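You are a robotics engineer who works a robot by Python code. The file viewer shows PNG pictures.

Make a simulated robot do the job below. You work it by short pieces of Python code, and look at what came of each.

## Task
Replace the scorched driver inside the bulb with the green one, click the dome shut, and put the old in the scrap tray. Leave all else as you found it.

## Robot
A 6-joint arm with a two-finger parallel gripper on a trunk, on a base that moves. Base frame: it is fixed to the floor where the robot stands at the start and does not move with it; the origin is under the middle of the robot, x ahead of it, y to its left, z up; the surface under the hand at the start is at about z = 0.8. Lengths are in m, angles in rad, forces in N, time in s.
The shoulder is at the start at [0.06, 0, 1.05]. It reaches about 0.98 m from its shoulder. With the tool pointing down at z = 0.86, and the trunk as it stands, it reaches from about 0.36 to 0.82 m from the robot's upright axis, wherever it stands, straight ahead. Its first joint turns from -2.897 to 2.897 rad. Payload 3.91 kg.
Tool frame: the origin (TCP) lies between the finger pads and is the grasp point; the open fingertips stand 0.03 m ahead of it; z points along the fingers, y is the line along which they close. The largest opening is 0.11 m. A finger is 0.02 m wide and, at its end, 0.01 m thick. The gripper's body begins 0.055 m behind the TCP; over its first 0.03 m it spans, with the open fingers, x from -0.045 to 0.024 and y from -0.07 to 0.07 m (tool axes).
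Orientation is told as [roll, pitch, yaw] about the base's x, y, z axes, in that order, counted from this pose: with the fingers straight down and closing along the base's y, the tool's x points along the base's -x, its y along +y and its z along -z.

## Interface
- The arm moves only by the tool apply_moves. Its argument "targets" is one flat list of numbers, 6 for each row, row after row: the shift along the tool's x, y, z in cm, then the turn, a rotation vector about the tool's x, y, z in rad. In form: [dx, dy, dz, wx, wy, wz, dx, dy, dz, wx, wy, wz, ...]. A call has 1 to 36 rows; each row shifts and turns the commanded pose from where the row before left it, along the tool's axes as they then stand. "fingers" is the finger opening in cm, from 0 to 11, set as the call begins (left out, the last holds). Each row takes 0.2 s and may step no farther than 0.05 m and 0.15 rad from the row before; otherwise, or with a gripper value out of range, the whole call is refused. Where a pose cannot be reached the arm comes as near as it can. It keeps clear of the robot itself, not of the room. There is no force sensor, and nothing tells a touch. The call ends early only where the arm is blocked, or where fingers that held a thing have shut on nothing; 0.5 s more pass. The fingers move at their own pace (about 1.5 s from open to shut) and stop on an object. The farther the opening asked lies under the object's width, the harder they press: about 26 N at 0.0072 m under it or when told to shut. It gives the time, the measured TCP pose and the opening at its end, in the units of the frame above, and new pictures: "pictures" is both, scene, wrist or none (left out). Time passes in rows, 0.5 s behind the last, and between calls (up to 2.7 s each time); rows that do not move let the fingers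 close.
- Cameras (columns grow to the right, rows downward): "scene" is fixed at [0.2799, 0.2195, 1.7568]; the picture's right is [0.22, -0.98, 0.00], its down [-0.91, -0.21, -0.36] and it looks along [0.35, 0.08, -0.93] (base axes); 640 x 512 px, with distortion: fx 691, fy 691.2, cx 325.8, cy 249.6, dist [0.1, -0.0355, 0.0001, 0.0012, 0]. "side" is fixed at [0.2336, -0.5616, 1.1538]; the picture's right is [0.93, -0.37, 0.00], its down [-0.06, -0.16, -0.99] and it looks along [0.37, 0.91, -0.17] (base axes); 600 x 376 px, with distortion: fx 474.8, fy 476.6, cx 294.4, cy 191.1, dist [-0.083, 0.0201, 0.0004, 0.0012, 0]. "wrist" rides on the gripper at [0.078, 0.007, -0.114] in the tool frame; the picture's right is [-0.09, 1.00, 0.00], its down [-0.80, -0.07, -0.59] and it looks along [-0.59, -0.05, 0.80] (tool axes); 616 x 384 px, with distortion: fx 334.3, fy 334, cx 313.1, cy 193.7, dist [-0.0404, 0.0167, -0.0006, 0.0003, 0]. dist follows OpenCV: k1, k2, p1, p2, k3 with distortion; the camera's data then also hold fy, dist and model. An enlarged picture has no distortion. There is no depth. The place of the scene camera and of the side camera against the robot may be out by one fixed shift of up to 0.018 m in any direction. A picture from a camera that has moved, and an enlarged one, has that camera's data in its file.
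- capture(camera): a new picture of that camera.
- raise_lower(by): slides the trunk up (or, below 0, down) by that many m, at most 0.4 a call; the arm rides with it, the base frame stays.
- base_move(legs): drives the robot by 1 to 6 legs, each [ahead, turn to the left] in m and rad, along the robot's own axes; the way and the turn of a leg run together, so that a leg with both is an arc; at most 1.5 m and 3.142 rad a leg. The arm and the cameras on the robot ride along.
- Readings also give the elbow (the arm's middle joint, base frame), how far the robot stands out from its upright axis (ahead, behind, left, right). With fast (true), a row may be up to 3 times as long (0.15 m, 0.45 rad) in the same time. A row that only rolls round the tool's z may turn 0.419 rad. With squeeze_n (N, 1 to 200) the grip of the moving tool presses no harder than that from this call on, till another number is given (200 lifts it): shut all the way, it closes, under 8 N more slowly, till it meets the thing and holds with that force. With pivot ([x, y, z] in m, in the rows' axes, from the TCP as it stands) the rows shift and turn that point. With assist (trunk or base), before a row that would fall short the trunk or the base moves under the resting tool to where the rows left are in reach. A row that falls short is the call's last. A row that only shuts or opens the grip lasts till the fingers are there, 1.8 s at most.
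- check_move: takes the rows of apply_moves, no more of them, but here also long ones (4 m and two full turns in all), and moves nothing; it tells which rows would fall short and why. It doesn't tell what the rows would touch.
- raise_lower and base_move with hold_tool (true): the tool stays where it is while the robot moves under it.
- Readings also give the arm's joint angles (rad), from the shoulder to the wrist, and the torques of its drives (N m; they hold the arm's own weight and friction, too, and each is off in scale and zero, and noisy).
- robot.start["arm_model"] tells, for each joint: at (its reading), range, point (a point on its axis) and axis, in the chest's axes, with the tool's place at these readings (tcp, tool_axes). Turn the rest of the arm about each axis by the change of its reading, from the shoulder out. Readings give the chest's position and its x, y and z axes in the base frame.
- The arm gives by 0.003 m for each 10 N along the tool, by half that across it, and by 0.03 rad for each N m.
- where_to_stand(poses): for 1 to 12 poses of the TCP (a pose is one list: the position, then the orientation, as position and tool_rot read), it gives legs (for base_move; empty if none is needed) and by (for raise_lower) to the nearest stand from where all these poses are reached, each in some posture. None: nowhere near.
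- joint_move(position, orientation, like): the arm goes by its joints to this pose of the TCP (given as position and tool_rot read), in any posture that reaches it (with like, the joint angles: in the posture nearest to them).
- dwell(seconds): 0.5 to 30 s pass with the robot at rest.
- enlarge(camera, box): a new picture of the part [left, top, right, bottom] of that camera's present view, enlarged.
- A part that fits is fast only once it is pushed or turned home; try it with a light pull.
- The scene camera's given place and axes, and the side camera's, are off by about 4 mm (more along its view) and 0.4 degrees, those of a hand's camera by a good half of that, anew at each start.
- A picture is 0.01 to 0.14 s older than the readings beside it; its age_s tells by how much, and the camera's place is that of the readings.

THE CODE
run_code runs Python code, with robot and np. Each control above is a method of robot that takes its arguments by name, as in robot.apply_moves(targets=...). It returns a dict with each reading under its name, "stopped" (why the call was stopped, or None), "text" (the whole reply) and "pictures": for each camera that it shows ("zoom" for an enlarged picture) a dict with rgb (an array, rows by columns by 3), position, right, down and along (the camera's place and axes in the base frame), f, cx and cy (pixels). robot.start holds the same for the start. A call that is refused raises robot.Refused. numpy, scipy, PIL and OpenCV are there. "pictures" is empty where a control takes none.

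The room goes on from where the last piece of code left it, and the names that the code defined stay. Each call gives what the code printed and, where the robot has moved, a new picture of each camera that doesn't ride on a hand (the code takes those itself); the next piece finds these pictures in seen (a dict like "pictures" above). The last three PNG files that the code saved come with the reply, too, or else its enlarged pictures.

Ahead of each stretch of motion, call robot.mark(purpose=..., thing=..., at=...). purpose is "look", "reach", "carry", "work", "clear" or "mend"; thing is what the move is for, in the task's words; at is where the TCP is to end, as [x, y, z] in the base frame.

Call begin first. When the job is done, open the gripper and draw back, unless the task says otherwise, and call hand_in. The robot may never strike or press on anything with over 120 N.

Request:
begin()

```text
The code runs in /workdir/runs/start0.
time: 0.0
position: [0.4789, -0.1278, 1.0344]
tool_rot: [0.0, -0.001, 0.0]
opening: 0.11
joint angles: [0.297, 0.213, 0.0, 2.005, 0.0, 0.923, -0.297]
joint torques: [0.66, -15.36, 0.23, -6.37, -0.03, 0.04, -0.05]
elbow: [0.1758, -0.0354, 1.434]
trunk travel left (down, up): [-0.475, 0.135]
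robot x, y, heading: [0.0024, -0.0008, 0.001]
stands out: [0.534, 0.26, 0.279, 0.263]
chest position: [-0.0007, -0.0003, 1.0497]
chest axes: [[1.0, 0.0, -0.0001], [0.0, 1.0, 0.0], [0.0001, 0.0, 1.0]]
at 0 s; pictures: scene, side
```

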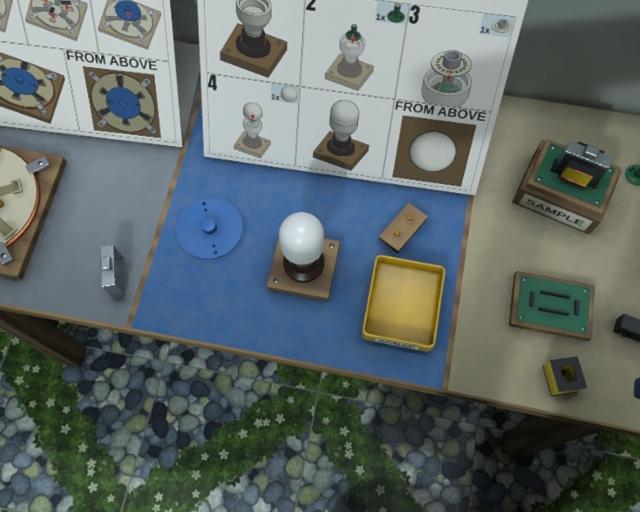

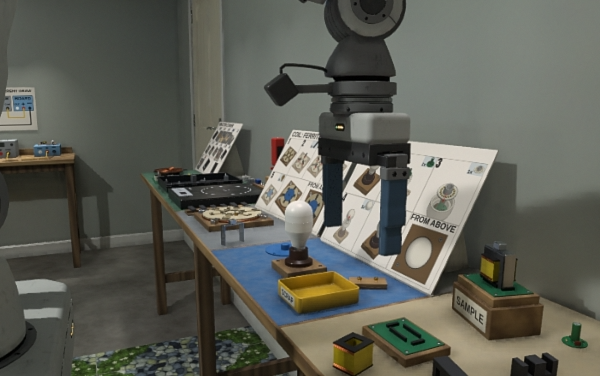

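```python
from PIL import Image
import cv2
def sv(p,name):
    Image.fromarray(p['rgb']).save(name)
print(robot.start.keys())
print(robot.start['text'])
r=robot.enlarge(camera='scene',box=[190,0,540,200]); sv(r['pictures']['zoom'],'a.png')
print({k:v for k,v in r['pictures']['zoom'].items() if k!='rgb'}, r['pictures']['zoom']['rgb'].shape)
r=robot.enlarge(camera='scene',box=[240,190,460,366]); sv(r['pictures']['zoom'],'b.png')
r=robot.capture(camera='wrist'); sv(r['pictures']['wrist'],'c.png')
print({k:v for k,v in r['pictures']['wrist'].items() if k!='rgb'})
```

```text
dict_keys(['stopped', 'text', 'time', 'position', 'tool_rot', 'opening', 'joint angles', 'joint torques', 'elbow', 'trunk travel left (down, up)', 'robot x, y, heading', 'stands out', 'chest position', 'chest axes', 'pictures', 'arm_model'])
time: 0.0
position: [0.4789, -0.1278, 1.0344]
tool_rot: [0.0, -0.001, 0.0]
opening: 0.11
joint angles: [0.297, 0.213, 0.0, 2.005, 0.0, 0.923, -0.297]
joint torques: [0.66, -15.36, 0.23, -6.37, -0.03, 0.04, -0.05]
elbow: [0.1758, -0.0354, 1.434]
trunk travel left (down, up): [-0.475, 0.135]
robot x, y, heading: [0.0024, -0.0008, 0.001]
stands out: [0.534, 0.26, 0.279, 0.263]
chest position: [-0.0007, -0.0003, 1.0497]
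chest axes: [[1.0, 0.0, -0.0001], [0.0, 1.0, 0.0], [0.0001, 0.0, 1.0]]
{'position': array([0.2799, 0.2195, 1.7568]), 'right': array([ 0.2206, -0.9754,  0.    ]), 'down': array([-0.9109, -0.2061, -0.3575]), 'along': array([ 0.3487,  0.0789, -0.9339]), 'f': 1273.4, 'cx': 249.3, 'cy': 481.9, 'age_s': 0.043} (512, 640, 3)
{'position': array([ 0.4021, -0.1212,  1.1476]), 'right': array([0.088 , 0.9961, 0.0012]), 'down': array([ 0.8012, -0.0716,  0.5941]), 'along': array([ 0.5919, -0.0513, -0.8043]), 'f': 334.3, 'cx': 313.1, 'cy': 193.7, 'fy': 334.0, 'dist': array([-0.0404,  0.0167, -0.0006,  0.0003,  0.    ]), 'model': 'radial', 'age_s': 0.044}
at 0 s; pictures: a.png, b.png, c.png
```

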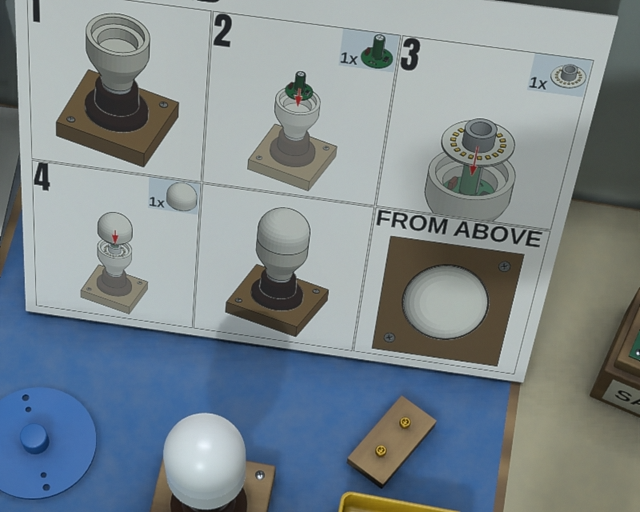

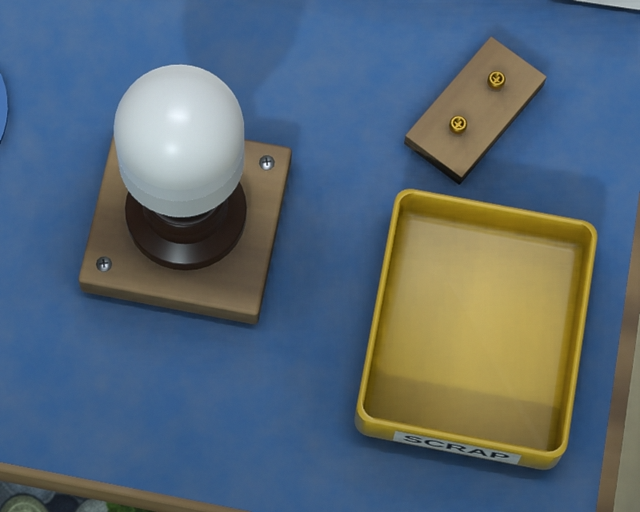

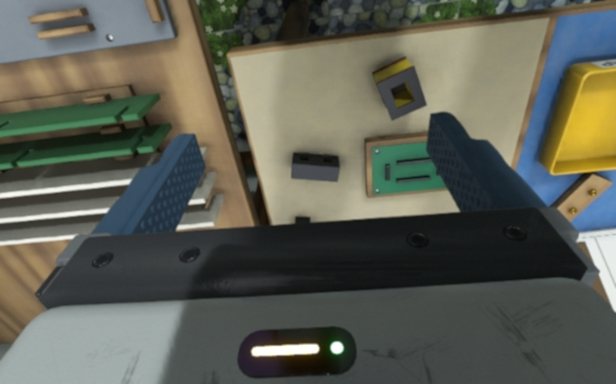

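```python
r=robot.enlarge(camera='scene',box=[305,0,415,90]); sv(r['pictures']['zoom'],'a.png')
r=robot.enlarge(camera='scene',box=[405,10,525,110]); sv(r['pictures']['zoom'],'b.png')
r=robot.enlarge(camera='scene',box=[205,0,310,84]); sv(r['pictures']['zoom'],'c.png')
```

```text
at 0 s; pictures: a.png, b.png, c.png
```

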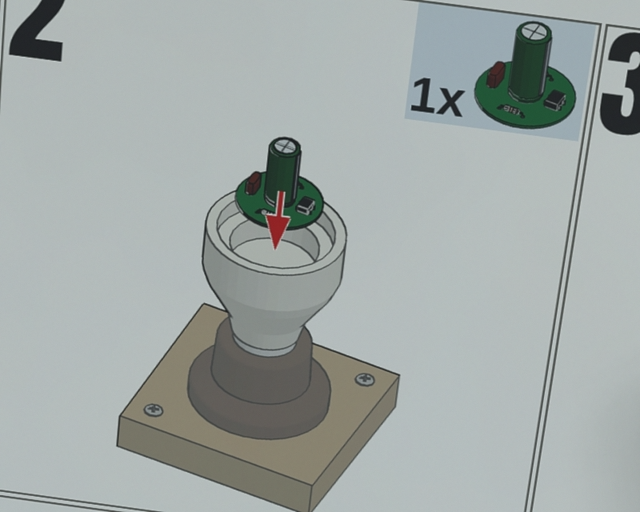

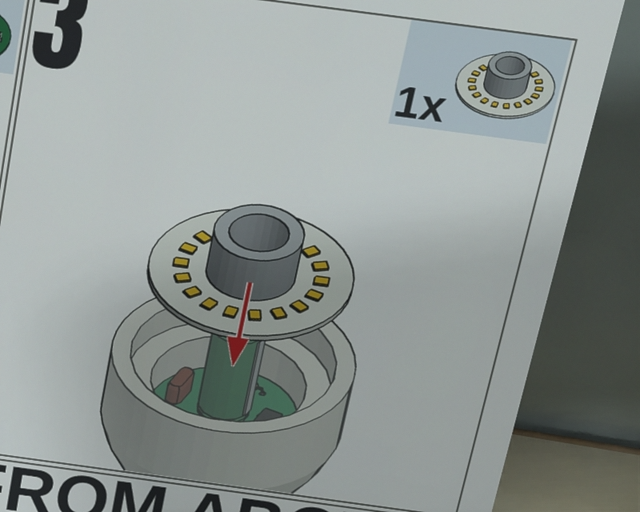

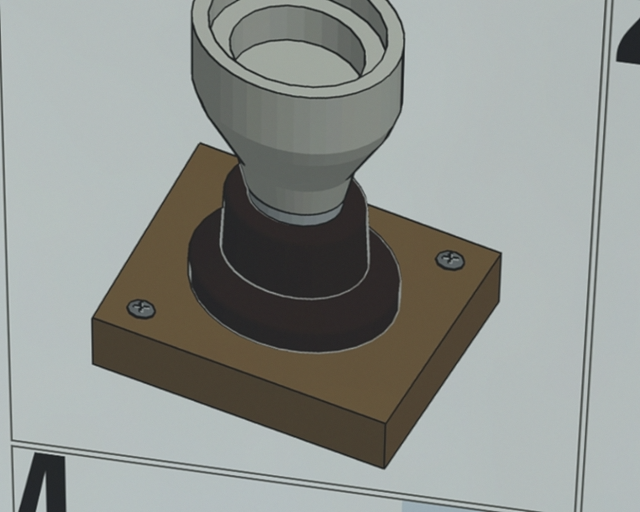

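```python
r=robot.enlarge(camera='side',box=[245,190,385,290]); sv(r['pictures']['zoom'],'a.png')
r=robot.enlarge(camera='side',box=[520,300,600,360]); sv(r['pictures']['zoom'],'b.png')
r=robot.enlarge(camera='scene',box=[560,140,640,204]); sv(r['pictures']['zoom'],'c.png')
```

```text
at 0 s; pictures: a.png, b.png, c.png
```

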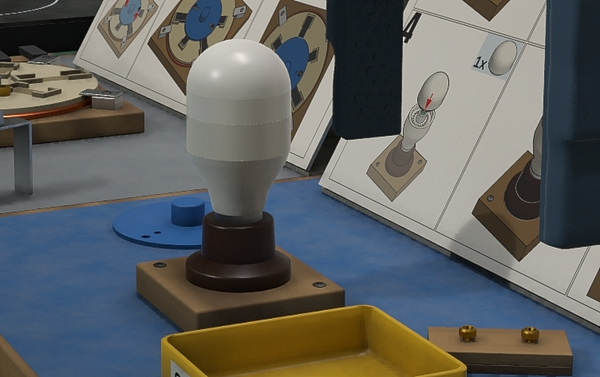

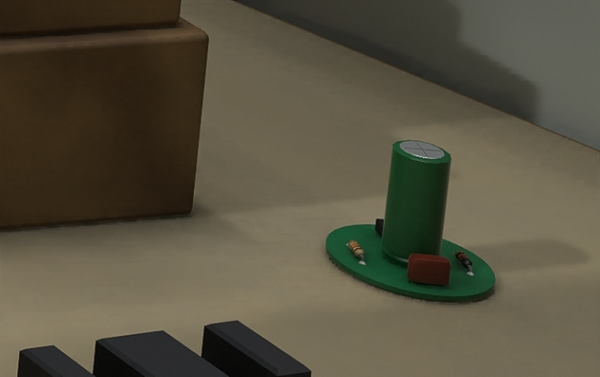

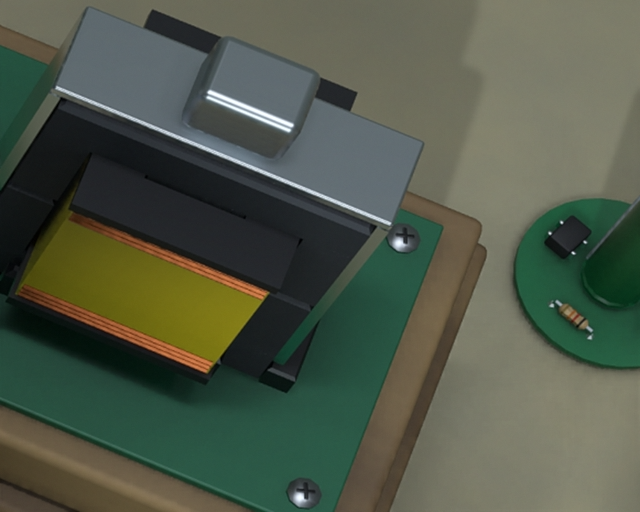

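```python
def ray(p,u,v):
    fy=p.get('fy',p['f'])
    if 'dist' in p and p['dist'] is not None:
        K=np.array([[p['f'],0,p['cx']],[0,fy,p['cy']],[0,0,1.]])
        x,y=cv2.undistortPoints(np.array([[[u,v]]],float),K,np.array(p['dist'],float))[0,0]
    else:
        x=(u-p['cx'])/p['f']; y=(v-p['cy'])/fy
    d=np.array(p['right'])*x+np.array(p['down'])*y+np.array(p['along'])
    return np.array(p['position'],float), d/np.linalg.norm(d)
def onz(p,u,v,z):
    o,d=ray(p,u,v); return o+d*(z-o[2])/d[2]
def proj(p,X):
    X=np.atleast_2d(np.array(X,float))-np.array(p['position'])
    c=np.stack([X@np.array(p['right']),X@np.array(p['down']),X@np.array(p['along'])],1)
    x=c[:,0]/c[:,2]; y=c[:,1]/c[:,2]
    if 'dist' in p and p['dist'] is not None:
        k1,k2,p1,p2,k3=p['dist']; r2=x*x+y*y; g=1+k1*r2+k2*r2**2+k3*r2**3
        x,y=x*g+2*p1*x*y+p2*(r2+2*x*x), y*g+p1*(r2+2*y*y)+2*p2*x*y
    return np.stack([x*p['f']+p['cx'],y*p.get('fy',p['f'])+p['cy']],1)
def tri(*rs):
    A=np.zeros((3,3));b=np.zeros(3)
    for o,d in rs:
        M=np.eye(3)-np.outer(d,d);A+=M;b+=M@o
    X=np.linalg.solve(A,b)
    return X,[np.linalg.norm(np.cross(X-o,d)) for o,d in rs]
def zoom(cam,box,name=None):
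    p=robot.enlarge(camera=cam,box=box)['pictures']['zoom']
    if name: sv(p,name)
    return p
np.set_printoptions(precision=4,suppress=True)
S0=robot.start['pictures']
for k in S0: print(k,{kk:v for kk,v in S0[k].items() if kk!='rgb'})
zb_sc=zoom('scene',[245,205,365,301],'a.png')
zb_sd=zoom('side',[235,196,365,278],'b.png')
zt=zoom('scene',[215,75,315,160],'c.png')
print(robot.start['arm_model'])
```

```text
scene {'position': array([0.2799, 0.2195, 1.7568]), 'right': array([ 0.2206, -0.9754,  0.    ]), 'down': array([-0.9109, -0.2061, -0.3575]), 'along': array([ 0.3487,  0.0789, -0.9339]), 'f': 691.0, 'cx': 325.8, 'cy': 249.6, 'fy': 691.2, 'dist': array([ 0.1   , -0.0355,  0.0001,  0.0012,  0.    ]), 'model': 'radial', 'age_s': 0.043}
wrist {'position': array([ 0.4021, -0.1212,  1.1476]), 'right': array([0.088 , 0.9961, 0.0012]), 'down': array([ 0.8012, -0.0716,  0.5941]), 'along': array([ 0.5919, -0.0513, -0.8043]), 'f': 334.3, 'cx': 313.1, 'cy': 193.7, 'fy': 334.0, 'dist': array([-0.0404,  0.0167, -0.0006,  0.0003,  0.    ]), 'model': 'radial', 'age_s': 0.044}
side {'position': array([ 0.2336, -0.5616,  1.1538]), 'right': array([ 0.9283, -0.3718,  0.    ]), 'down': array([-0.064 , -0.1599, -0.9851]), 'along': array([ 0.3663,  0.9144, -0.1722]), 'f': 474.8, 'cx': 294.4, 'cy': 191.1, 'fy': 476.6, 'dist': array([-0.083 ,  0.0201,  0.0004,  0.0012,  0.    ]), 'model': 'radial', 'age_s': 0.028}
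{'at': [0.2974, 0.21258, 0.0, 2.00626, -0.00017, 0.92293, -0.29758], 'range': [[-2.86234, 2.86234], [-1.46608, 2.05949], [0.0, 0.0], [0.03491, 2.56563], [-2.86234, 2.86234], [-2.00713, 2.00713], [-3.00197, 3.00197]], 'point': [[0.0599, 0.0, -0.1598], [0.0599, 0.0, 0.0002], [0.0841, -0.0074, 0.1175], [0.1758, -0.0356, 0.3832], [0.2879, -0.0699, 0.3419], [0.4797, -0.1287, 0.1901], [0.4797, -0.1287, 0.1201]], 'axis': [[0.0001, 0.0, -1.0], [0.2931, 0.9561, 0.0], [0.0, 0.0, 0.0], [0.2931, 0.9561, 0.0], [0.7624, -0.2337, -0.6035], [0.293, 0.9561, 0.0], [0.0, 0.0, -1.0]], 'slides': [False, False, False, False, False, False, False], 'tcp': [0.4797, -0.1287, -0.0149], 'tool_axes': [[-1.0, -0.0001, 0.0], [-0.0001, 1.0, 0.0], [0.0, 0.0, -1.0]]}
at 0 s; pictures: a.png, b.png, c.png
```

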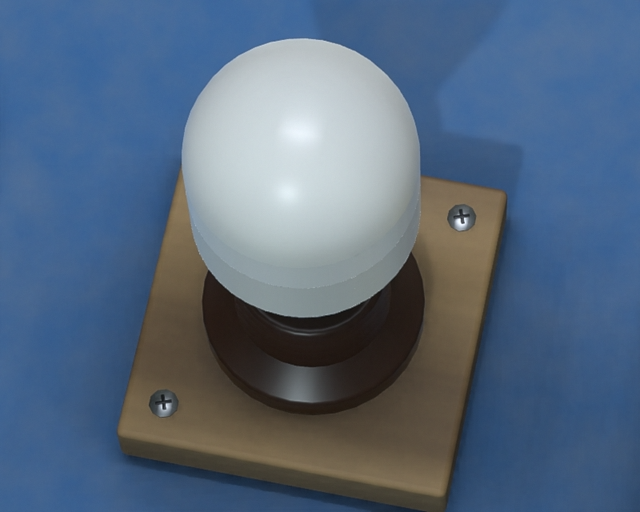

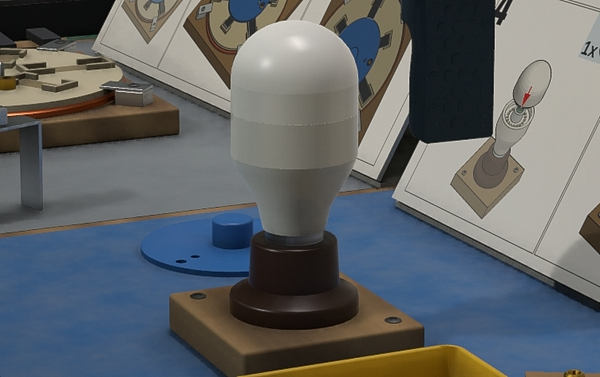

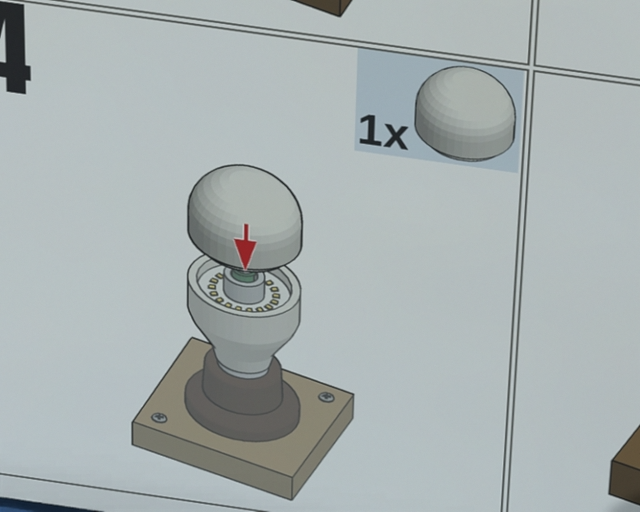

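```python
s1,e=tri(ray(zb_sc,163.5,402),ray(zb_sd,198,295));print(s1,e)
s2,e=tri(ray(zb_sc,461.5,216),ray(zb_sd,393,319));print(s2,e)
print((s1+s2)/2,np.linalg.norm(s1-s2))
z1=zoom('scene',[370,195,440,255],'a.png')
z2=zoom('side',[340,265,400,300],'b.png')
z3=zoom('wrist',[520,150,616,246],'c.png')
```

```text
[0.5634 0.3562 0.8334] [np.float64(0.0005067775754488779), np.float64(0.0005067775754490162)]
[0.6326 0.2909 0.8334] [np.float64(1.0780773125660524e-05), np.float64(1.0780773125741248e-05)]
[0.598  0.3235 0.8334] 0.09512195598524756
at 0 s; pictures: a.png, b.png, c.png
```

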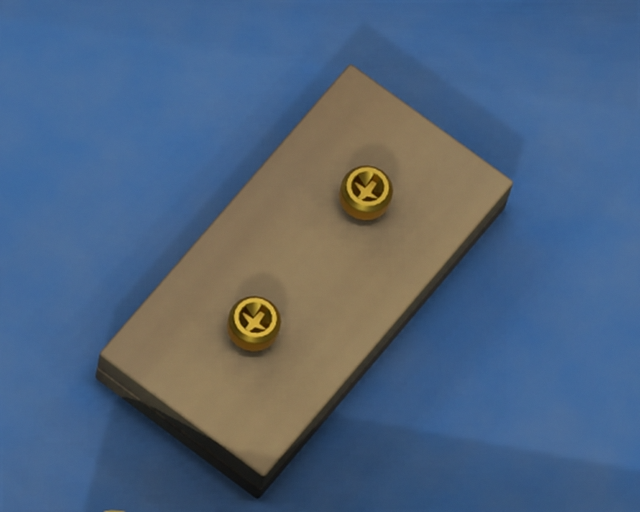

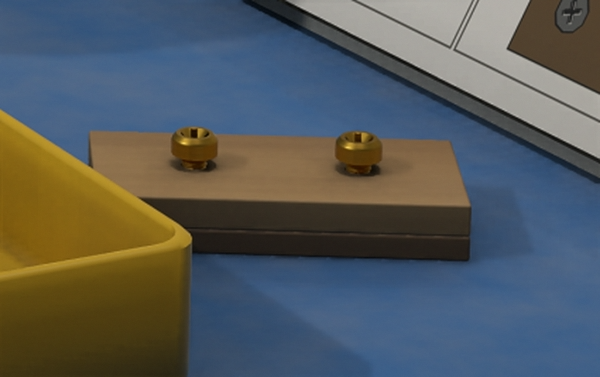

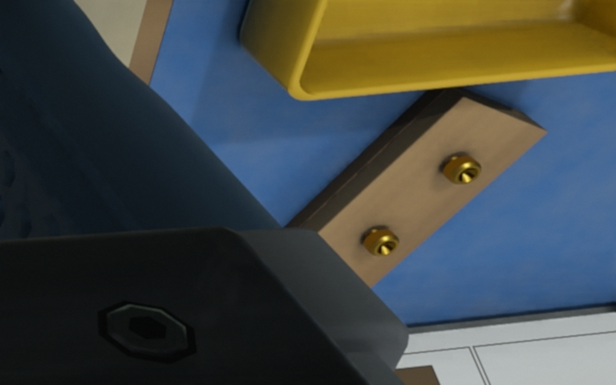

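```python
for a,b,c in [((367,186),(358,136),(383,245)),((255,317),(195,132),(465,174))]:
    X,e=tri(ray(z1,*a),ray(z2,*b)); o,d=ray(z3,*c)
    q=o+d*((X-o)@d)
    print(X,e,'wrist nearest',q,q-X,d)
z4=zoom('side',[300,130,440,265],'a.png')
z5=zoom('wrist',[340,40,480,210],'b.png')
z6=zoom('scene',[490,260,640,400],'c.png')
```

```text
[0.7028 0.1883 0.8329] [np.float64(0.0008273731021673849), np.float64(0.0008273731021675583)] wrist nearest [0.6969 0.1856 0.8249] [-0.0059 -0.0027 -0.008 ] [ 0.552   0.5746 -0.6043]
[0.6748 0.2025 0.8327] [np.float64(0.0007711060554796611), np.float64(0.000771106055479535)] wrist nearest [0.6695 0.1995 0.8254] [-0.0053 -0.003  -0.0074] [ 0.507   0.6081 -0.6109]
at 0 s; pictures: a.png, b.png, c.png
```

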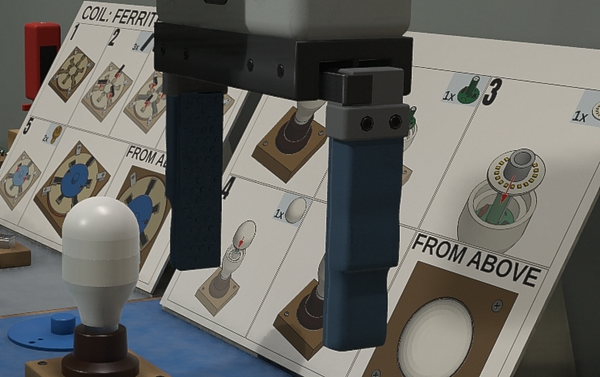

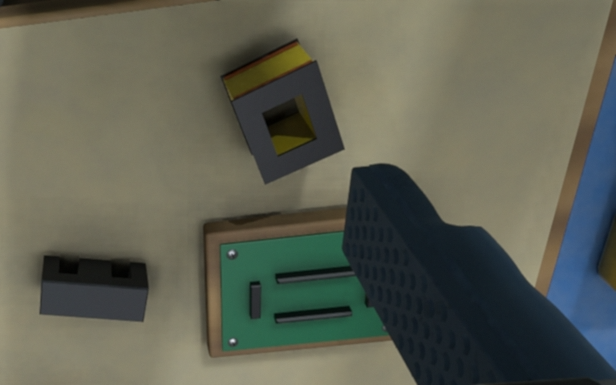

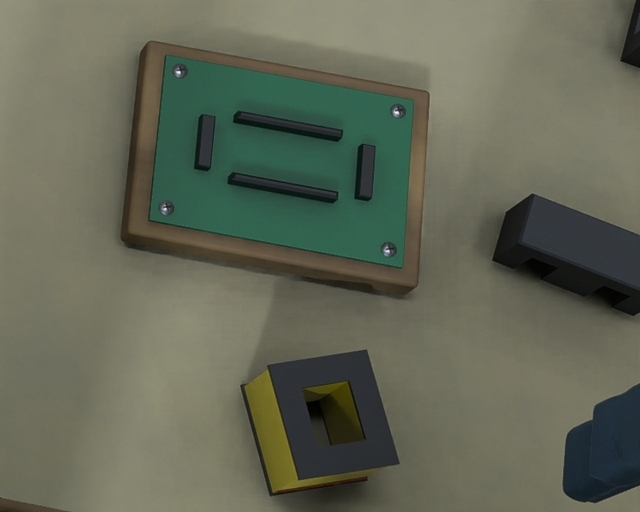

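```python
z7=zoom('side',[325,300,455,376],'a.png')
z8=zoom('side',[365,215,425,260],'b.png')
z9=zoom('side',[310,195,370,235],'c.png')
```

```text
at 0 s; pictures: a.png, b.png, c.png
```

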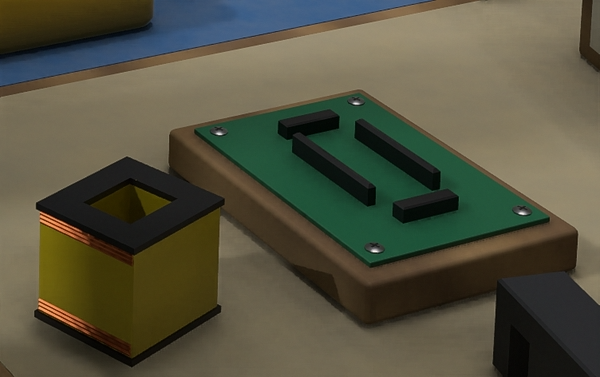

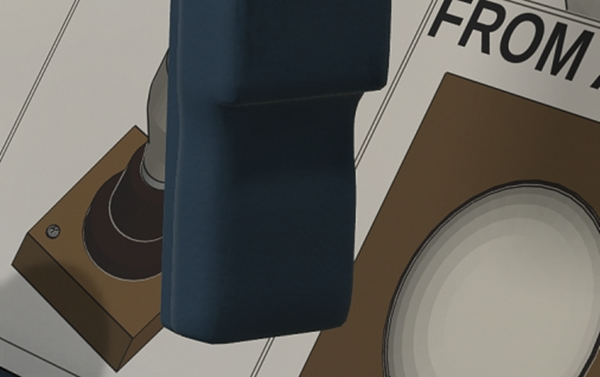

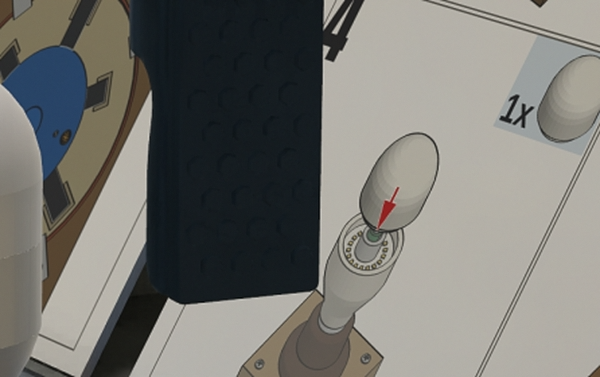

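```python
C=[((z1,(367,186)),(z2,(358,136)),(z3,(383,245))),((z1,(255,317)),(z2,(195,132)),(z3,(465,174))),
((z6,(388,249)),(z7,(374,247)),(z5,(232,254))),((z6,(398,111)),(z7,(522,210)),(z5,(233,342))),
((z6,(268,365)),(z7,(128,157)),(z5,(344,149))),((z6,(367,350)),(z7,(224,199)),(z5,(266,184))),
((z6,(399,463)),(z7,(133,248)),(z5,(233,100))),((z6,(299,479)),(z7,(36,204)),(z5,(317,61)))]
A=np.zeros((3,3));b=np.zeros(3);L=[]
for a,bb,c in C:
    X,e=tri(ray(a[0],*a[1]),ray(bb[0],*bb[1])); o,d=ray(c[0],*c[1])
    M=np.eye(3)-np.outer(d,d); A+=M; b+=M@(o-X); L.append((M,o,X)); print(X,np.round(e,4),M@(o-X))
sh=np.linalg.solve(A,b);print('shift',sh)
for M,o,X in L: print(M@(o-X-sh))
tcp=np.array(robot.start['position'])
for nm,z,sg in (('near',z8,-1),('far',z9,1)):
    for s in (np.zeros(3),sh):
        P=[tcp+[dx,sg*dy,-0.03]-s for dx in(-.01,.01) for dy in (.055,.065)]
        print(nm,proj(z,P).round(0).tolist())
```

```text
[0.7028 0.1883 0.8329] [0.0008 0.0008] [-0.0059 -0.0027 -0.008 ]
[0.6748 0.2025 0.8327] [0.0008 0.0008] [-0.0053 -0.003  -0.0074]
[ 0.5934 -0.0692  0.8295] [0.002 0.002] [-0.0058  0.0024 -0.0029]
[ 0.6483 -0.0679  0.8299] [0.0021 0.0021] [-0.0064  0.0032 -0.0042]
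[ 0.5343 -0.0249  0.8488] [0.0019 0.0019] [-0.0046  0.0001 -0.0019]
[ 0.5475 -0.0591  0.849 ] [0.0018 0.0018] [-0.005   0.0025 -0.0018]
[ 0.5092 -0.0739  0.8489] [0.0016 0.0016] [-0.0045  0.0021 -0.0012]
[ 0.4958 -0.04    0.8483] [0.0016 0.0016] [-0.0035  0.0005 -0.0009]
shift [ 0.0009  0.0046 -0.015 ]
[-0.0001 -0.0003 -0.0003]
[ 0.0001 -0.      0.0001]
[ 0.0002 -0.0002  0.0001]
[0.0004 0.0004 0.0004]
[ 0.     -0.0002 -0.0001]
[0.0001 0.0007 0.0002]
[-0.0007 -0.0002 -0.0003]
[-0.0001 -0.0002 -0.0001]
near [[128.0, 418.0], [174.0, 444.0], [275.0, 397.0], [323.0, 423.0]]
near [[146.0, 305.0], [193.0, 330.0], [294.0, 286.0], [344.0, 310.0]]
far [[164.0, 395.0], [130.0, 376.0], [306.0, 379.0], [270.0, 360.0]]
far [[174.0, 287.0], [139.0, 269.0], [318.0, 273.0], [282.0, 255.0]]
at 0 s; pictures: none, as the robot has not moved
```

```python
SH=np.array([0.0009,0.0044,-0.0145])
def fix(p):
    q=dict(p); q['position']=np.array(p['position'])+SH; return q
def zoomf(cam,box,name=None):
    p=zoom(cam,box,name); return fix(p) if cam!='wrist' else p
B=((s1+s2)/2+SH); print('B',B)
def onplane(p,u,v,c):
    # vertical plane through c facing the camera
    o,d=ray(p,u,v); n=np.array([c[0]-o[0],c[1]-o[1],0]); n/=np.linalg.norm(n)
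    X=o+d*((np.array([c[0],c[1],0])-o)@n)/(d@n); t=np.array([n[1],-n[0],0])
    return round(float((X-np.array([c[0],c[1],0]))@t),4), round(float(X[2]),4)
p=fix(zb_sd)
for nm,uv in dict(top=(294,20),L=(231,90),R=(359,90),seamL=(231,113),seamR=(359,113),lowL=(232,156),lowR=(358,156),neckL=(262,228),neckR=(326,228),sockL=(251,240),sockR=(338,240),flL=(230,300),flR=(359,300)).items():
    print(nm,onplane(p,*uv,B))
zd=zoomf('side',[268,196,332,250],'a.png')
zg=zoomf('side',[545,315,600,355],'b.png')
zgs=zoomf('scene',[600,155,640,195],'c.png')
sc=fix(S0['scene']);sd=fix(S0['side'])
for nm,uv,z in [('board bl',(204,156),.8),('board br',(476,195),.8),('blue',(209,229),.803),('tray',(377,256),.83),('tray',(445,266),.83),('tray',(434,347),.83),('tray',(363,334),.83),('edge',(133,328),.8),('edge',(446,394),.8)]:
    print(nm,onz(sc,*uv,z))
print('board top right',tri(ray(sc,528,8),ray(sd,497,150)))
```

```text
B [0.5989 0.3279 0.8189]
top (-0.0004, 0.9527)
L (-0.0287, 0.9205)
R (0.0289, 0.9206)
seamL (-0.0287, 0.9099)
seamR (0.029, 0.91)
lowL (-0.0283, 0.8899)
lowR (0.0287, 0.89)
neckL (-0.0148, 0.8562)
neckR (0.0143, 0.8563)
sockL (-0.0198, 0.8505)
sockR (0.0198, 0.8506)
flL (-0.0295, 0.822)
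flR (0.0296, 0.8222)
board bl [0.7412 0.5196 0.8   ]
board br [0.7676 0.1036 0.8   ]
blue [0.6253 0.4778 0.803 ]
tray [0.6279 0.2286 0.83  ]
tray [0.6342 0.1333 0.83  ]
tray [0.5175 0.1294 0.83  ]
tray [0.5137 0.2252 0.83  ]
edge [0.4599 0.5391 0.8   ]
edge [0.4658 0.1004 0.8   ]
board top right (array([0.8982, 0.1097, 1.0605]), [np.float64(0.007567722823691048), np.float64(0.007567722823691149)])
at 0 s; pictures: a.png, b.png, c.png
```

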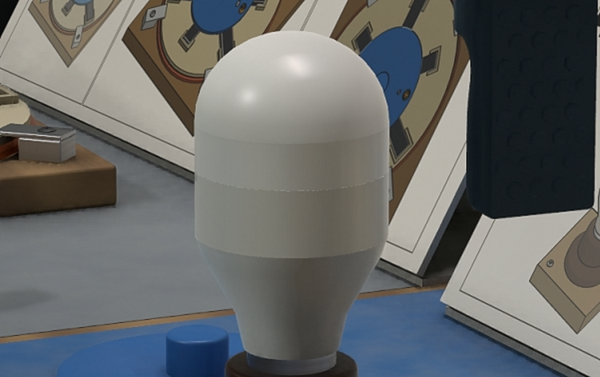

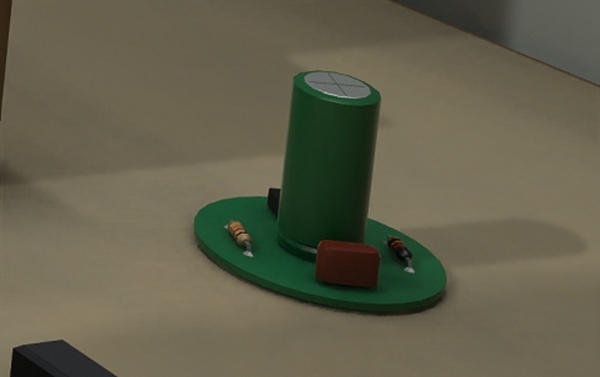

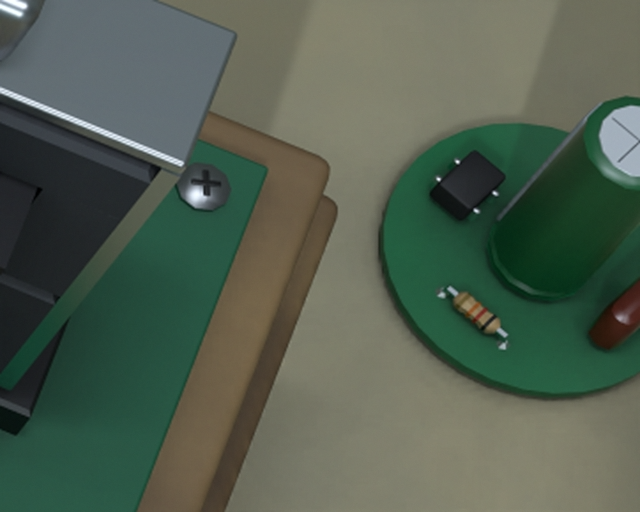

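```python
G,e=tri(ray(zgs,638,140),ray(zg,337,84));print(G,e)
print(tri(ray(zgs,503,345),ray(zg,248,253)))
for nm,uv in dict(topL=(294,79),topR=(381,98),botL=(279,232),botR=(366,245),dL=(194,225),dR=(447,282),red=(350,243)).items():
    print(nm,onplane(zg,*uv,G))
for nm,uv in dict(top=(292,31),L=(195,128),R=(389,128),sL=(195,172),sR=(389,172),bL=(196,236),bR=(387,236)).items():
    print(nm,onplane(zd,*uv,B))
# front of seam lines
o=zd['position']; n=(B-o)[:2]; n/=np.linalg.norm(n); Fp=B.copy(); Fp[:2]-=n*0.029
for v in (143,191,258): print(onplane(zd,292,v,Fp))
# sample block
for uv,z in [((620,166),.85),((598,222),.81),((609,167),.90),((613,157),.90)]: print(onz(sc,*uv,z))
poses=[[B[0],B[1],0.93,0,0,0],[B[0],B[1],1.03,0,0,0],[G[0],G[1],0.84,0,0,0],[G[0],G[1],0.97,0,0,0],[0.57,0.18,0.84,0,0,0],[0.52,0.45,0.84,0,0,0]]
print(robot.where_to_stand(poses=poses))
```

```text
[ 0.8527 -0.1241  0.8309] [np.float64(0.0023057108643256535), np.float64(0.002305710864325607)]
(array([ 0.84  , -0.1212,  0.8024]), [np.float64(0.0023508195046596076), np.float64(0.002350819504659592)])
topL (-0.0042, 0.8318)
topR (0.008, 0.8317)
botL (-0.0039, 0.8049)
botR (0.0082, 0.8062)
dL (-0.0159, 0.8027)
dR (0.0197, 0.803)
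red (0.006, 0.8059)
top (-0.0, 0.9525)
L (-0.0286, 0.9233)
R (0.0287, 0.9234)
sL (-0.0287, 0.9099)
sR (0.0287, 0.9101)
bL (-0.0285, 0.8904)
bR (0.0283, 0.8906)
(0.0, 0.9255)
(0.0, 0.9113)
(0.0001, 0.8915)
[ 0.8304 -0.0805  0.85  ]
[ 0.7573 -0.0713  0.81  ]
[ 0.795  -0.0496  0.9   ]
[ 0.8113 -0.0534  0.9   ]
{'stopped': None, 'text': 'legs: [[0.225, 0.0]]\nby: 0.0', 'legs': [[0.225, 0.0]], 'by': 0.0, 'pictures': {}}
at 0 s; pictures: scene, side
```

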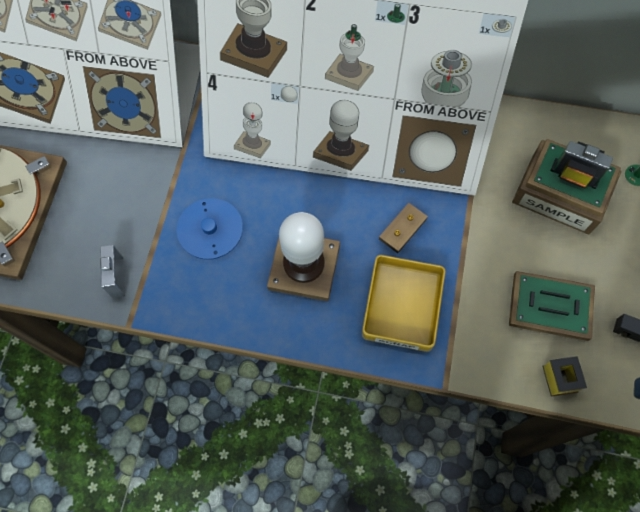

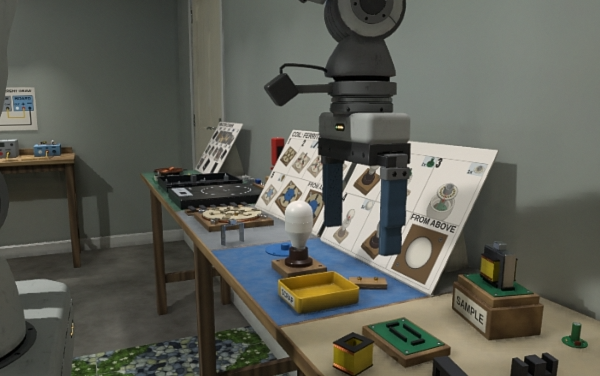

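```python
robot.mark(purpose='reach',thing='dome',at=[0.599,0.328,0.942])
r=robot.base_move(legs=[[0.10,0.0]])
print(r['text'])
print({k:v for k,v in r['pictures']['scene'].items() if k!='rgb'})
last=r
```

```text
time: 1.7
position: [0.5774, -0.1279, 1.0358]
tool_rot: [0.0, -0.001, 0.0]
opening: 0.11
joint angles: [0.297, 0.213, 0.0, 2.005, 0.0, 0.923, -0.297]
joint torques: [0.95, -15.26, 0.27, -6.6, -0.01, -0.14, -0.03]
elbow: [0.2769, -0.0359, 1.4316]
trunk travel left (down, up): [-0.475, 0.135]
robot x, y, heading: [0.1007, 0.003, 0.001]
stands out: [0.534, 0.26, 0.28, 0.263]
chest position: [0.0979, 0.0004, 1.0496]
chest axes: [[1.0, 0.0002, 0.0001], [-0.0002, 1.0, 0.0], [-0.0001, 0.0, 1.0]]
{'position': array([0.2799, 0.2195, 1.7568]), 'right': array([ 0.2206, -0.9754,  0.    ]), 'down': array([-0.9109, -0.2061, -0.3575]), 'along': array([ 0.3487,  0.0789, -0.9339]), 'f': 691.0, 'cx': 325.8, 'cy': 249.6, 'fy': 691.2, 'dist': array([ 0.1   , -0.0355,  0.0001,  0.0012,  0.    ]), 'model': 'radial', 'age_s': 0.038}
at 2 s; pictures: scene, side
```

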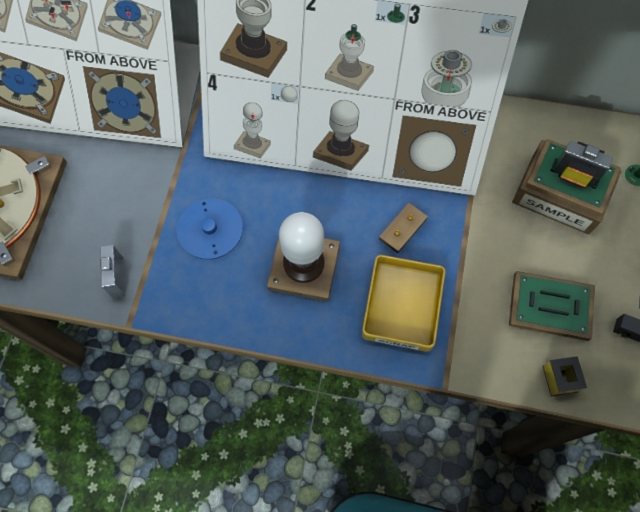

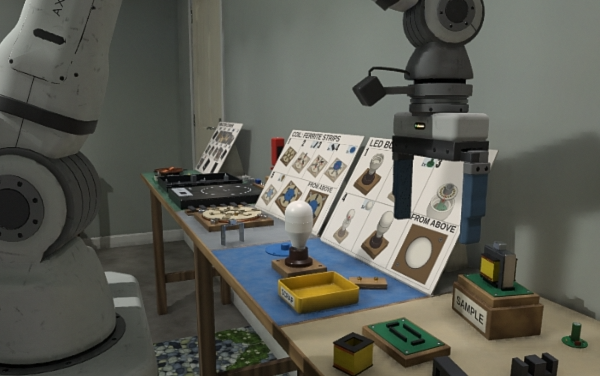

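```python
from scipy.spatial.transform import Rotation as Rot
R0=np.diag([-1.,1,-1])
def Rof(rpy): return Rot.from_euler('xyz',rpy).as_matrix()@R0
AM=robot.start['arm_model']
def fk(r):
    q=r['joint angles']; P=np.array(AM['tcp'],float); R=np.array(AM['tool_axes'],float).T
    for i in reversed(range(7)):
        ax=np.array(AM['axis'][i],float)
        if np.linalg.norm(ax)<.5: continue
        M=Rot.from_rotvec(ax/np.linalg.norm(ax)*(q[i]-AM['at'][i])).as_matrix(); c=np.array(AM['point'][i])
        P=M@(P-c)+c; R=M@R
    return P
print(fk(last),last['chest position'],last['position'],last['joint angles'])
cmdP=np.array([0.5778,-0.1283,1.0350]); cmdYaw=0.0
def path(wps,step=0.04,blend=0.03,yaw=None,P0=None,acc=0.015):
    P0=cmdP if P0 is None else P0
    pts=[np.array(P0,float)]+[np.array(w,float) for w in wps]
    dense=[pts[0]]
    for i in range(1,len(pts)-1):
        a,b,c=pts[i-1],pts[i],pts[i+1]
        la,lc=np.linalg.norm(b-a),np.linalg.norm(c-b)
        bl=blend[i-1] if isinstance(blend,(list,tuple)) else blend
        p=b+(a-b)/la*min(bl,la*(.95 if i==1 else .5)); q=b+(c-b)/lc*min(bl,lc*(.95 if i==len(pts)-2 else .5))
        for t in np.linspace(0,1,15): dense.append((1-t)**2*p+2*t*(1-t)*b+t*t*q)
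    dense.append(pts[-1]); dense=np.array(dense)
    s=np.r_[0,np.cumsum(np.linalg.norm(np.diff(dense,axis=0),axis=1))]; Ltot=s[-1]
    n=1
    while True:
        v=np.array([min(step,acc*(k+1),acc*(n-k)) for k in range(n)])
        if v.sum()>=Ltot-1e-9: break
        n+=1
    fr=np.cumsum(v)/v.sum(); ss=fr*Ltot
    Q=np.stack([np.interp(ss,s,dense[:,k]) for k in range(3)],1)
    y1=cmdYaw if yaw is None else yaw
    Y=cmdYaw+(y1-cmdYaw)*fr
    rows=[];p=pts[0];y=cmdYaw
    for qq,yy in zip(Q,Y):
        d=Rof([0,0,y]).T@(qq-p); rows+= [*(d*100),0,0,-(yy-y)]; p=qq;y=yy
    return [float(x) for x in rows],pts[-1],y1
LOG=[]
def go(wps,fingers=None,step=0.04,blend=0.03,yaw=None,acc=0.015,**kw):
    global cmdP,cmdYaw,last
    rows,P,y=path(wps,step,blend,yaw,acc=acc)
    a=dict(targets=rows,**kw)
    if fingers is not None: a['fingers']=fingers
    r=robot.apply_moves(**a); cmdP=P.copy();cmdYaw=y;last=r; rep(r); return r
def rep(r):
    LOG.append((cmdP.copy(),np.array(r['position']),fk(r)))
    print('t',r['time'],'cmd',cmdP,'pos',r['position'],'fk',fk(r),'chest',r['chest position'],'rot',r['tool_rot'],'open',r['opening'],'stopped',r['stopped'],'\n  tq',r['joint torques'])
def grip(f,**kw):
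    global last
    r=robot.apply_moves(targets=[0]*6,fingers=f,**kw); last=r; rep(r); return r
rows,_,_=path([[0.599,0.328,1.035],[0.599,0.328,1.0]])
print(len(rows)//6,robot.check_move(targets=rows)['text'])
rows,_,_=path([[0.853,-0.125,1.0],[0.853,-0.125,0.84]])
print(len(rows)//6,robot.check_move(targets=rows)['text'])
w1=robot.capture(camera='wrist')['pictures']['wrist']; sv(w1,'a.png')
zs=zoomf('side',[440,235,600,360],'b.png')
zs2=zoomf('scene',[505,125,640,240],'c.png')
```

```text
[ 0.4802 -0.1286 -0.0147] [0.0979, 0.0004, 1.0496] [0.5774, -0.1279, 1.0358] [0.297, 0.213, 0.0, 2.005, 0.0, 0.923, -0.297]
14 every row is in reach
13 every row is in reach
at 2 s; pictures: scene, side, a.png, b.png, c.png
```

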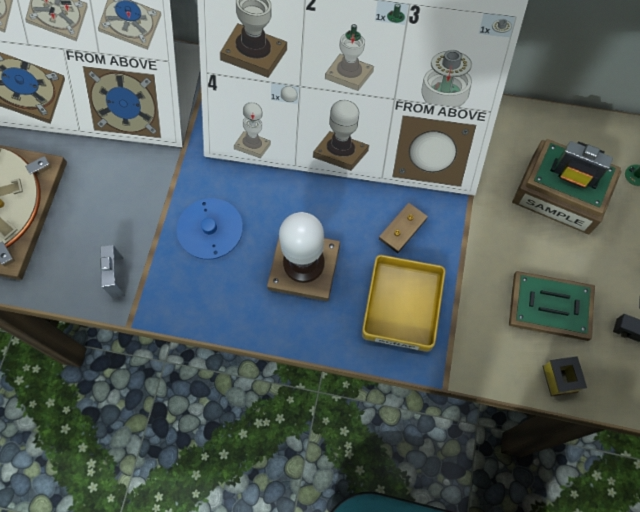

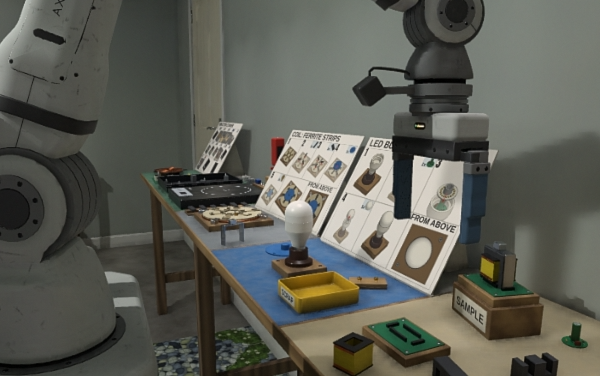

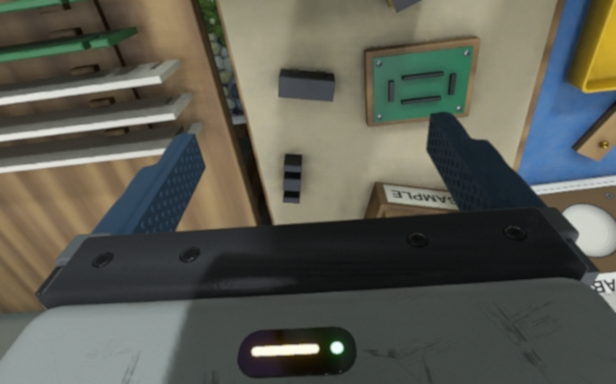

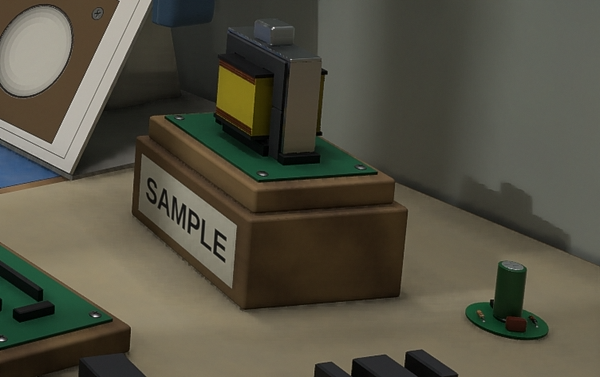

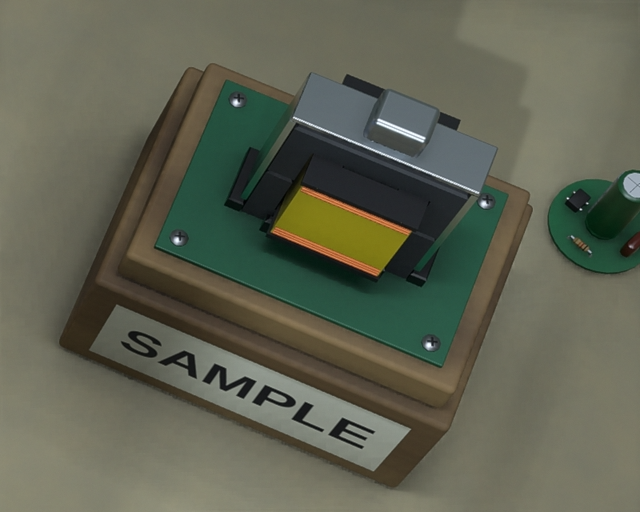

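```python
robot.mark(purpose='reach',thing='dome',at=[0.599,0.328,0.942])
r=go([[0.599,0.328,1.035],[0.599,0.328,0.992]],fingers=7.6,step=0.045,blend=0.04)
w2=robot.capture(camera='wrist')['pictures']['wrist']; sv(w2,'a.png')
zw2=zoom('wrist',[200,60,440,230],'b.png')
zs3=zoomf('side',[250,160,350,240],'c.png')
```

```text
t 4.8 cmd [0.599 0.328 0.992] pos [0.5998, 0.3259, 0.9906] fk [ 0.5021  0.3258 -0.0573] chest [0.0981, 0.0005, 1.0496] rot [-0.002, -0.001, 0.0] open 0.0761 stopped None 
  tq [1.17, -22.38, 0.61, -6.28, 0.04, -0.04, -0.1]
at 5 s; pictures: scene, side, a.png, b.png, c.png
```

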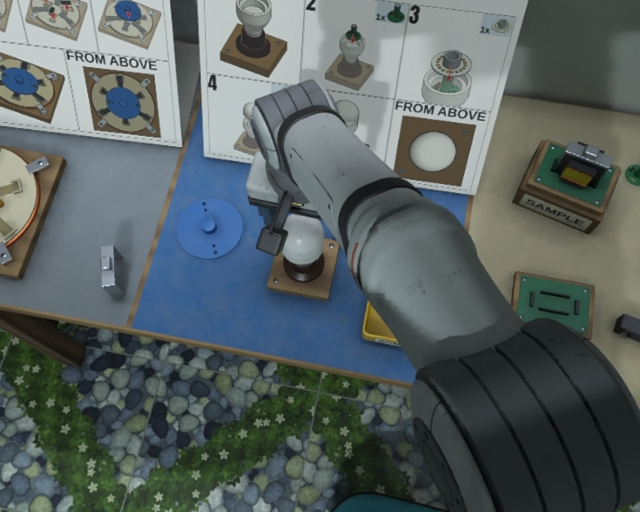

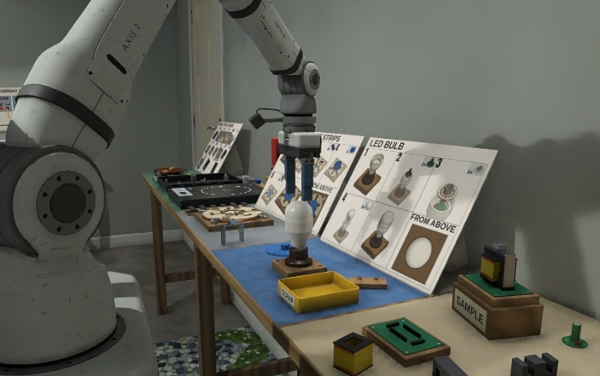

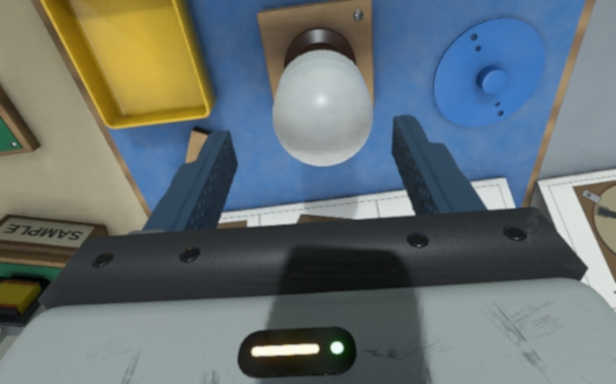

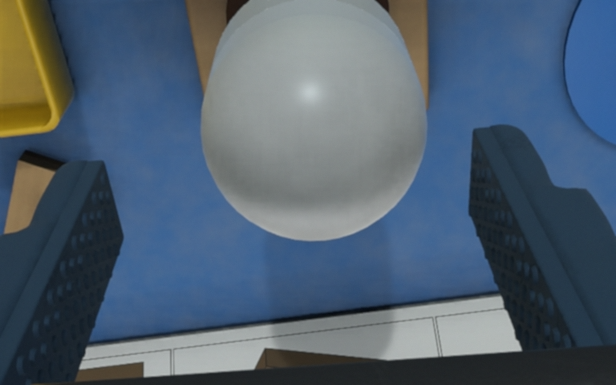

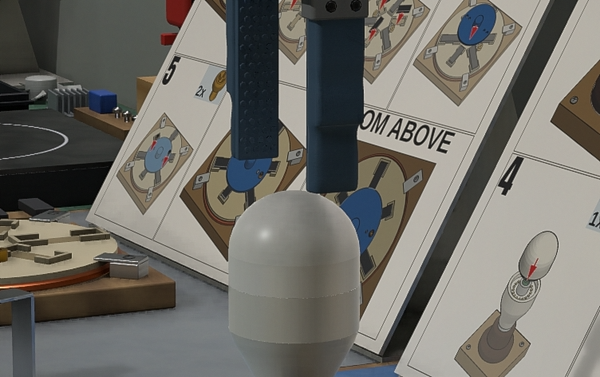

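```python
from scipy.optimize import least_squares
from scipy.ndimage import map_coordinates, gaussian_filter
cur=robot.capture(camera='wrist'); print({k:cur[k] for k in cur if k not in('pictures','text')})
print(zw2['position'],w2['position'],cur['pictures']['wrist']['position'], last['position'])
def edge_refine(img,pts,nrm,w=5,sig=1.0,fn=None):
    g=img.astype(float) if fn is None else fn(img.astype(float))[...,None]
    g=gaussian_filter(g,(sig,sig,0)); t=np.arange(-w,w+.01,.25); out=[];st=[]
    for p,n in zip(pts,nrm):
        xy=p[None]+t[:,None]*n[None]
        v=np.stack([map_coordinates(g[...,c],[xy[:,1],xy[:,0]],order=1,mode='nearest') for c in range(g.shape[2])],1)
        d=np.linalg.norm(v[4:]-v[:-4],axis=1); k=d.argmax(); out.append(xy[k+2]); st.append(d[k])
    return np.array(out),np.array(st)
a=np.radians(np.arange(-5,186,5)); n=np.stack([np.cos(a),np.sin(a)],1)
pts,st=edge_refine(zw2['rgb'],np.array([314,127])+113*n,n,6)
D=np.array([ray(zw2,*p)[1] for p in pts])
m=np.linalg.lstsq(D,np.ones(len(D)),rcond=None)[0]; ca=1/np.linalg.norm(m); ax=m*ca; sa=np.sqrt(1-ca*ca)
print('res',np.std(np.arccos(D@ax))*zw2['f'])
for R in (0.0285,0.0287,0.029): print(R,zw2['position']+ax*R/sa)
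T=np.array(zw2['position'])-Rof(last['tool_rot'])@np.array([0.078,0.007,-0.114]);print('T',T)
T=np.array(last['position'])
for uv in [(104,161),(123,238),(473,129),(469,208)]:
    print(onz(zw2,*uv,T[2]-0.03)-T)
for uv in [(238,160),(279,157),(231,157),(307,192),(358,189),(320,193),(229,255),(359,255)]:
    print(uv,onplane(zs3,*uv,B))
print(proj(zs3,[T+[dx,sg*dy,-0.03] for sg in (1,-1) for dx in(-.01,.01) for dy in (.038,.048)]).round(1).tolist())
```

```text
{'stopped': None, 'taken': ''}
[0.5224 0.3341 1.1051] [0.5224 0.3341 1.1051] [0.5224 0.3341 1.1051] [0.5998, 0.3259, 0.9906]
res 0.27538150587309945
0.0285 [0.6    0.3326 0.9256]
0.0287 [0.6005 0.3326 0.9243]
0.029 [0.6013 0.3326 0.9224]
T [0.6005 0.3269 0.9912]
[-0.0115 -0.0373 -0.03  ]
[ 0.0075 -0.0375 -0.03  ]
[-0.012   0.0396 -0.03  ]
[ 0.0065  0.0398 -0.03  ]
(238, 160) (-0.0245, 0.9658)
(279, 157) (-0.0067, 0.9672)
(231, 157) (-0.0276, 0.9671)
(307, 192) (0.0055, 0.9517)
(358, 189) (0.0277, 0.9531)
(320, 193) (0.0112, 0.9513)
(229, 255) (-0.0286, 0.9235)
(359, 255) (0.0283, 0.9237)
[[245.2, 159.5], [237.2, 155.9], [286.5, 156.6], [278.2, 153.0], [310.9, 189.7], [320.2, 194.0], [354.7, 186.3], [364.5, 190.5]]
at 5 s; pictures: none, as the robot has not moved
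```

```python
BX=np.array([0.6023,0.3336])
robot.mark(purpose='reach',thing='dome',at=[*BX,0.944])
r=go([[*BX,0.975],[*BX,0.944]],step=0.02,blend=0.01,acc=0.01)
zw3=zoom('wrist',[190,70,440,240],'a.png')
zs4=zoomf('side',[262,190,334,240],'b.png')
```

```text
t 6.0 cmd [0.6023 0.3336 0.944 ] pos [0.6016, 0.3333, 0.9448] fk [ 0.503   0.3327 -0.1056] chest [0.0981, 0.0005, 1.0496] rot [0.0, -0.001, 0.0] open 0.0761 stopped None 
  tq [0.44, -23.29, 0.53, -5.82, -0.04, -0.04, 0.03]
at 6 s; pictures: scene, side, a.png, b.png
```

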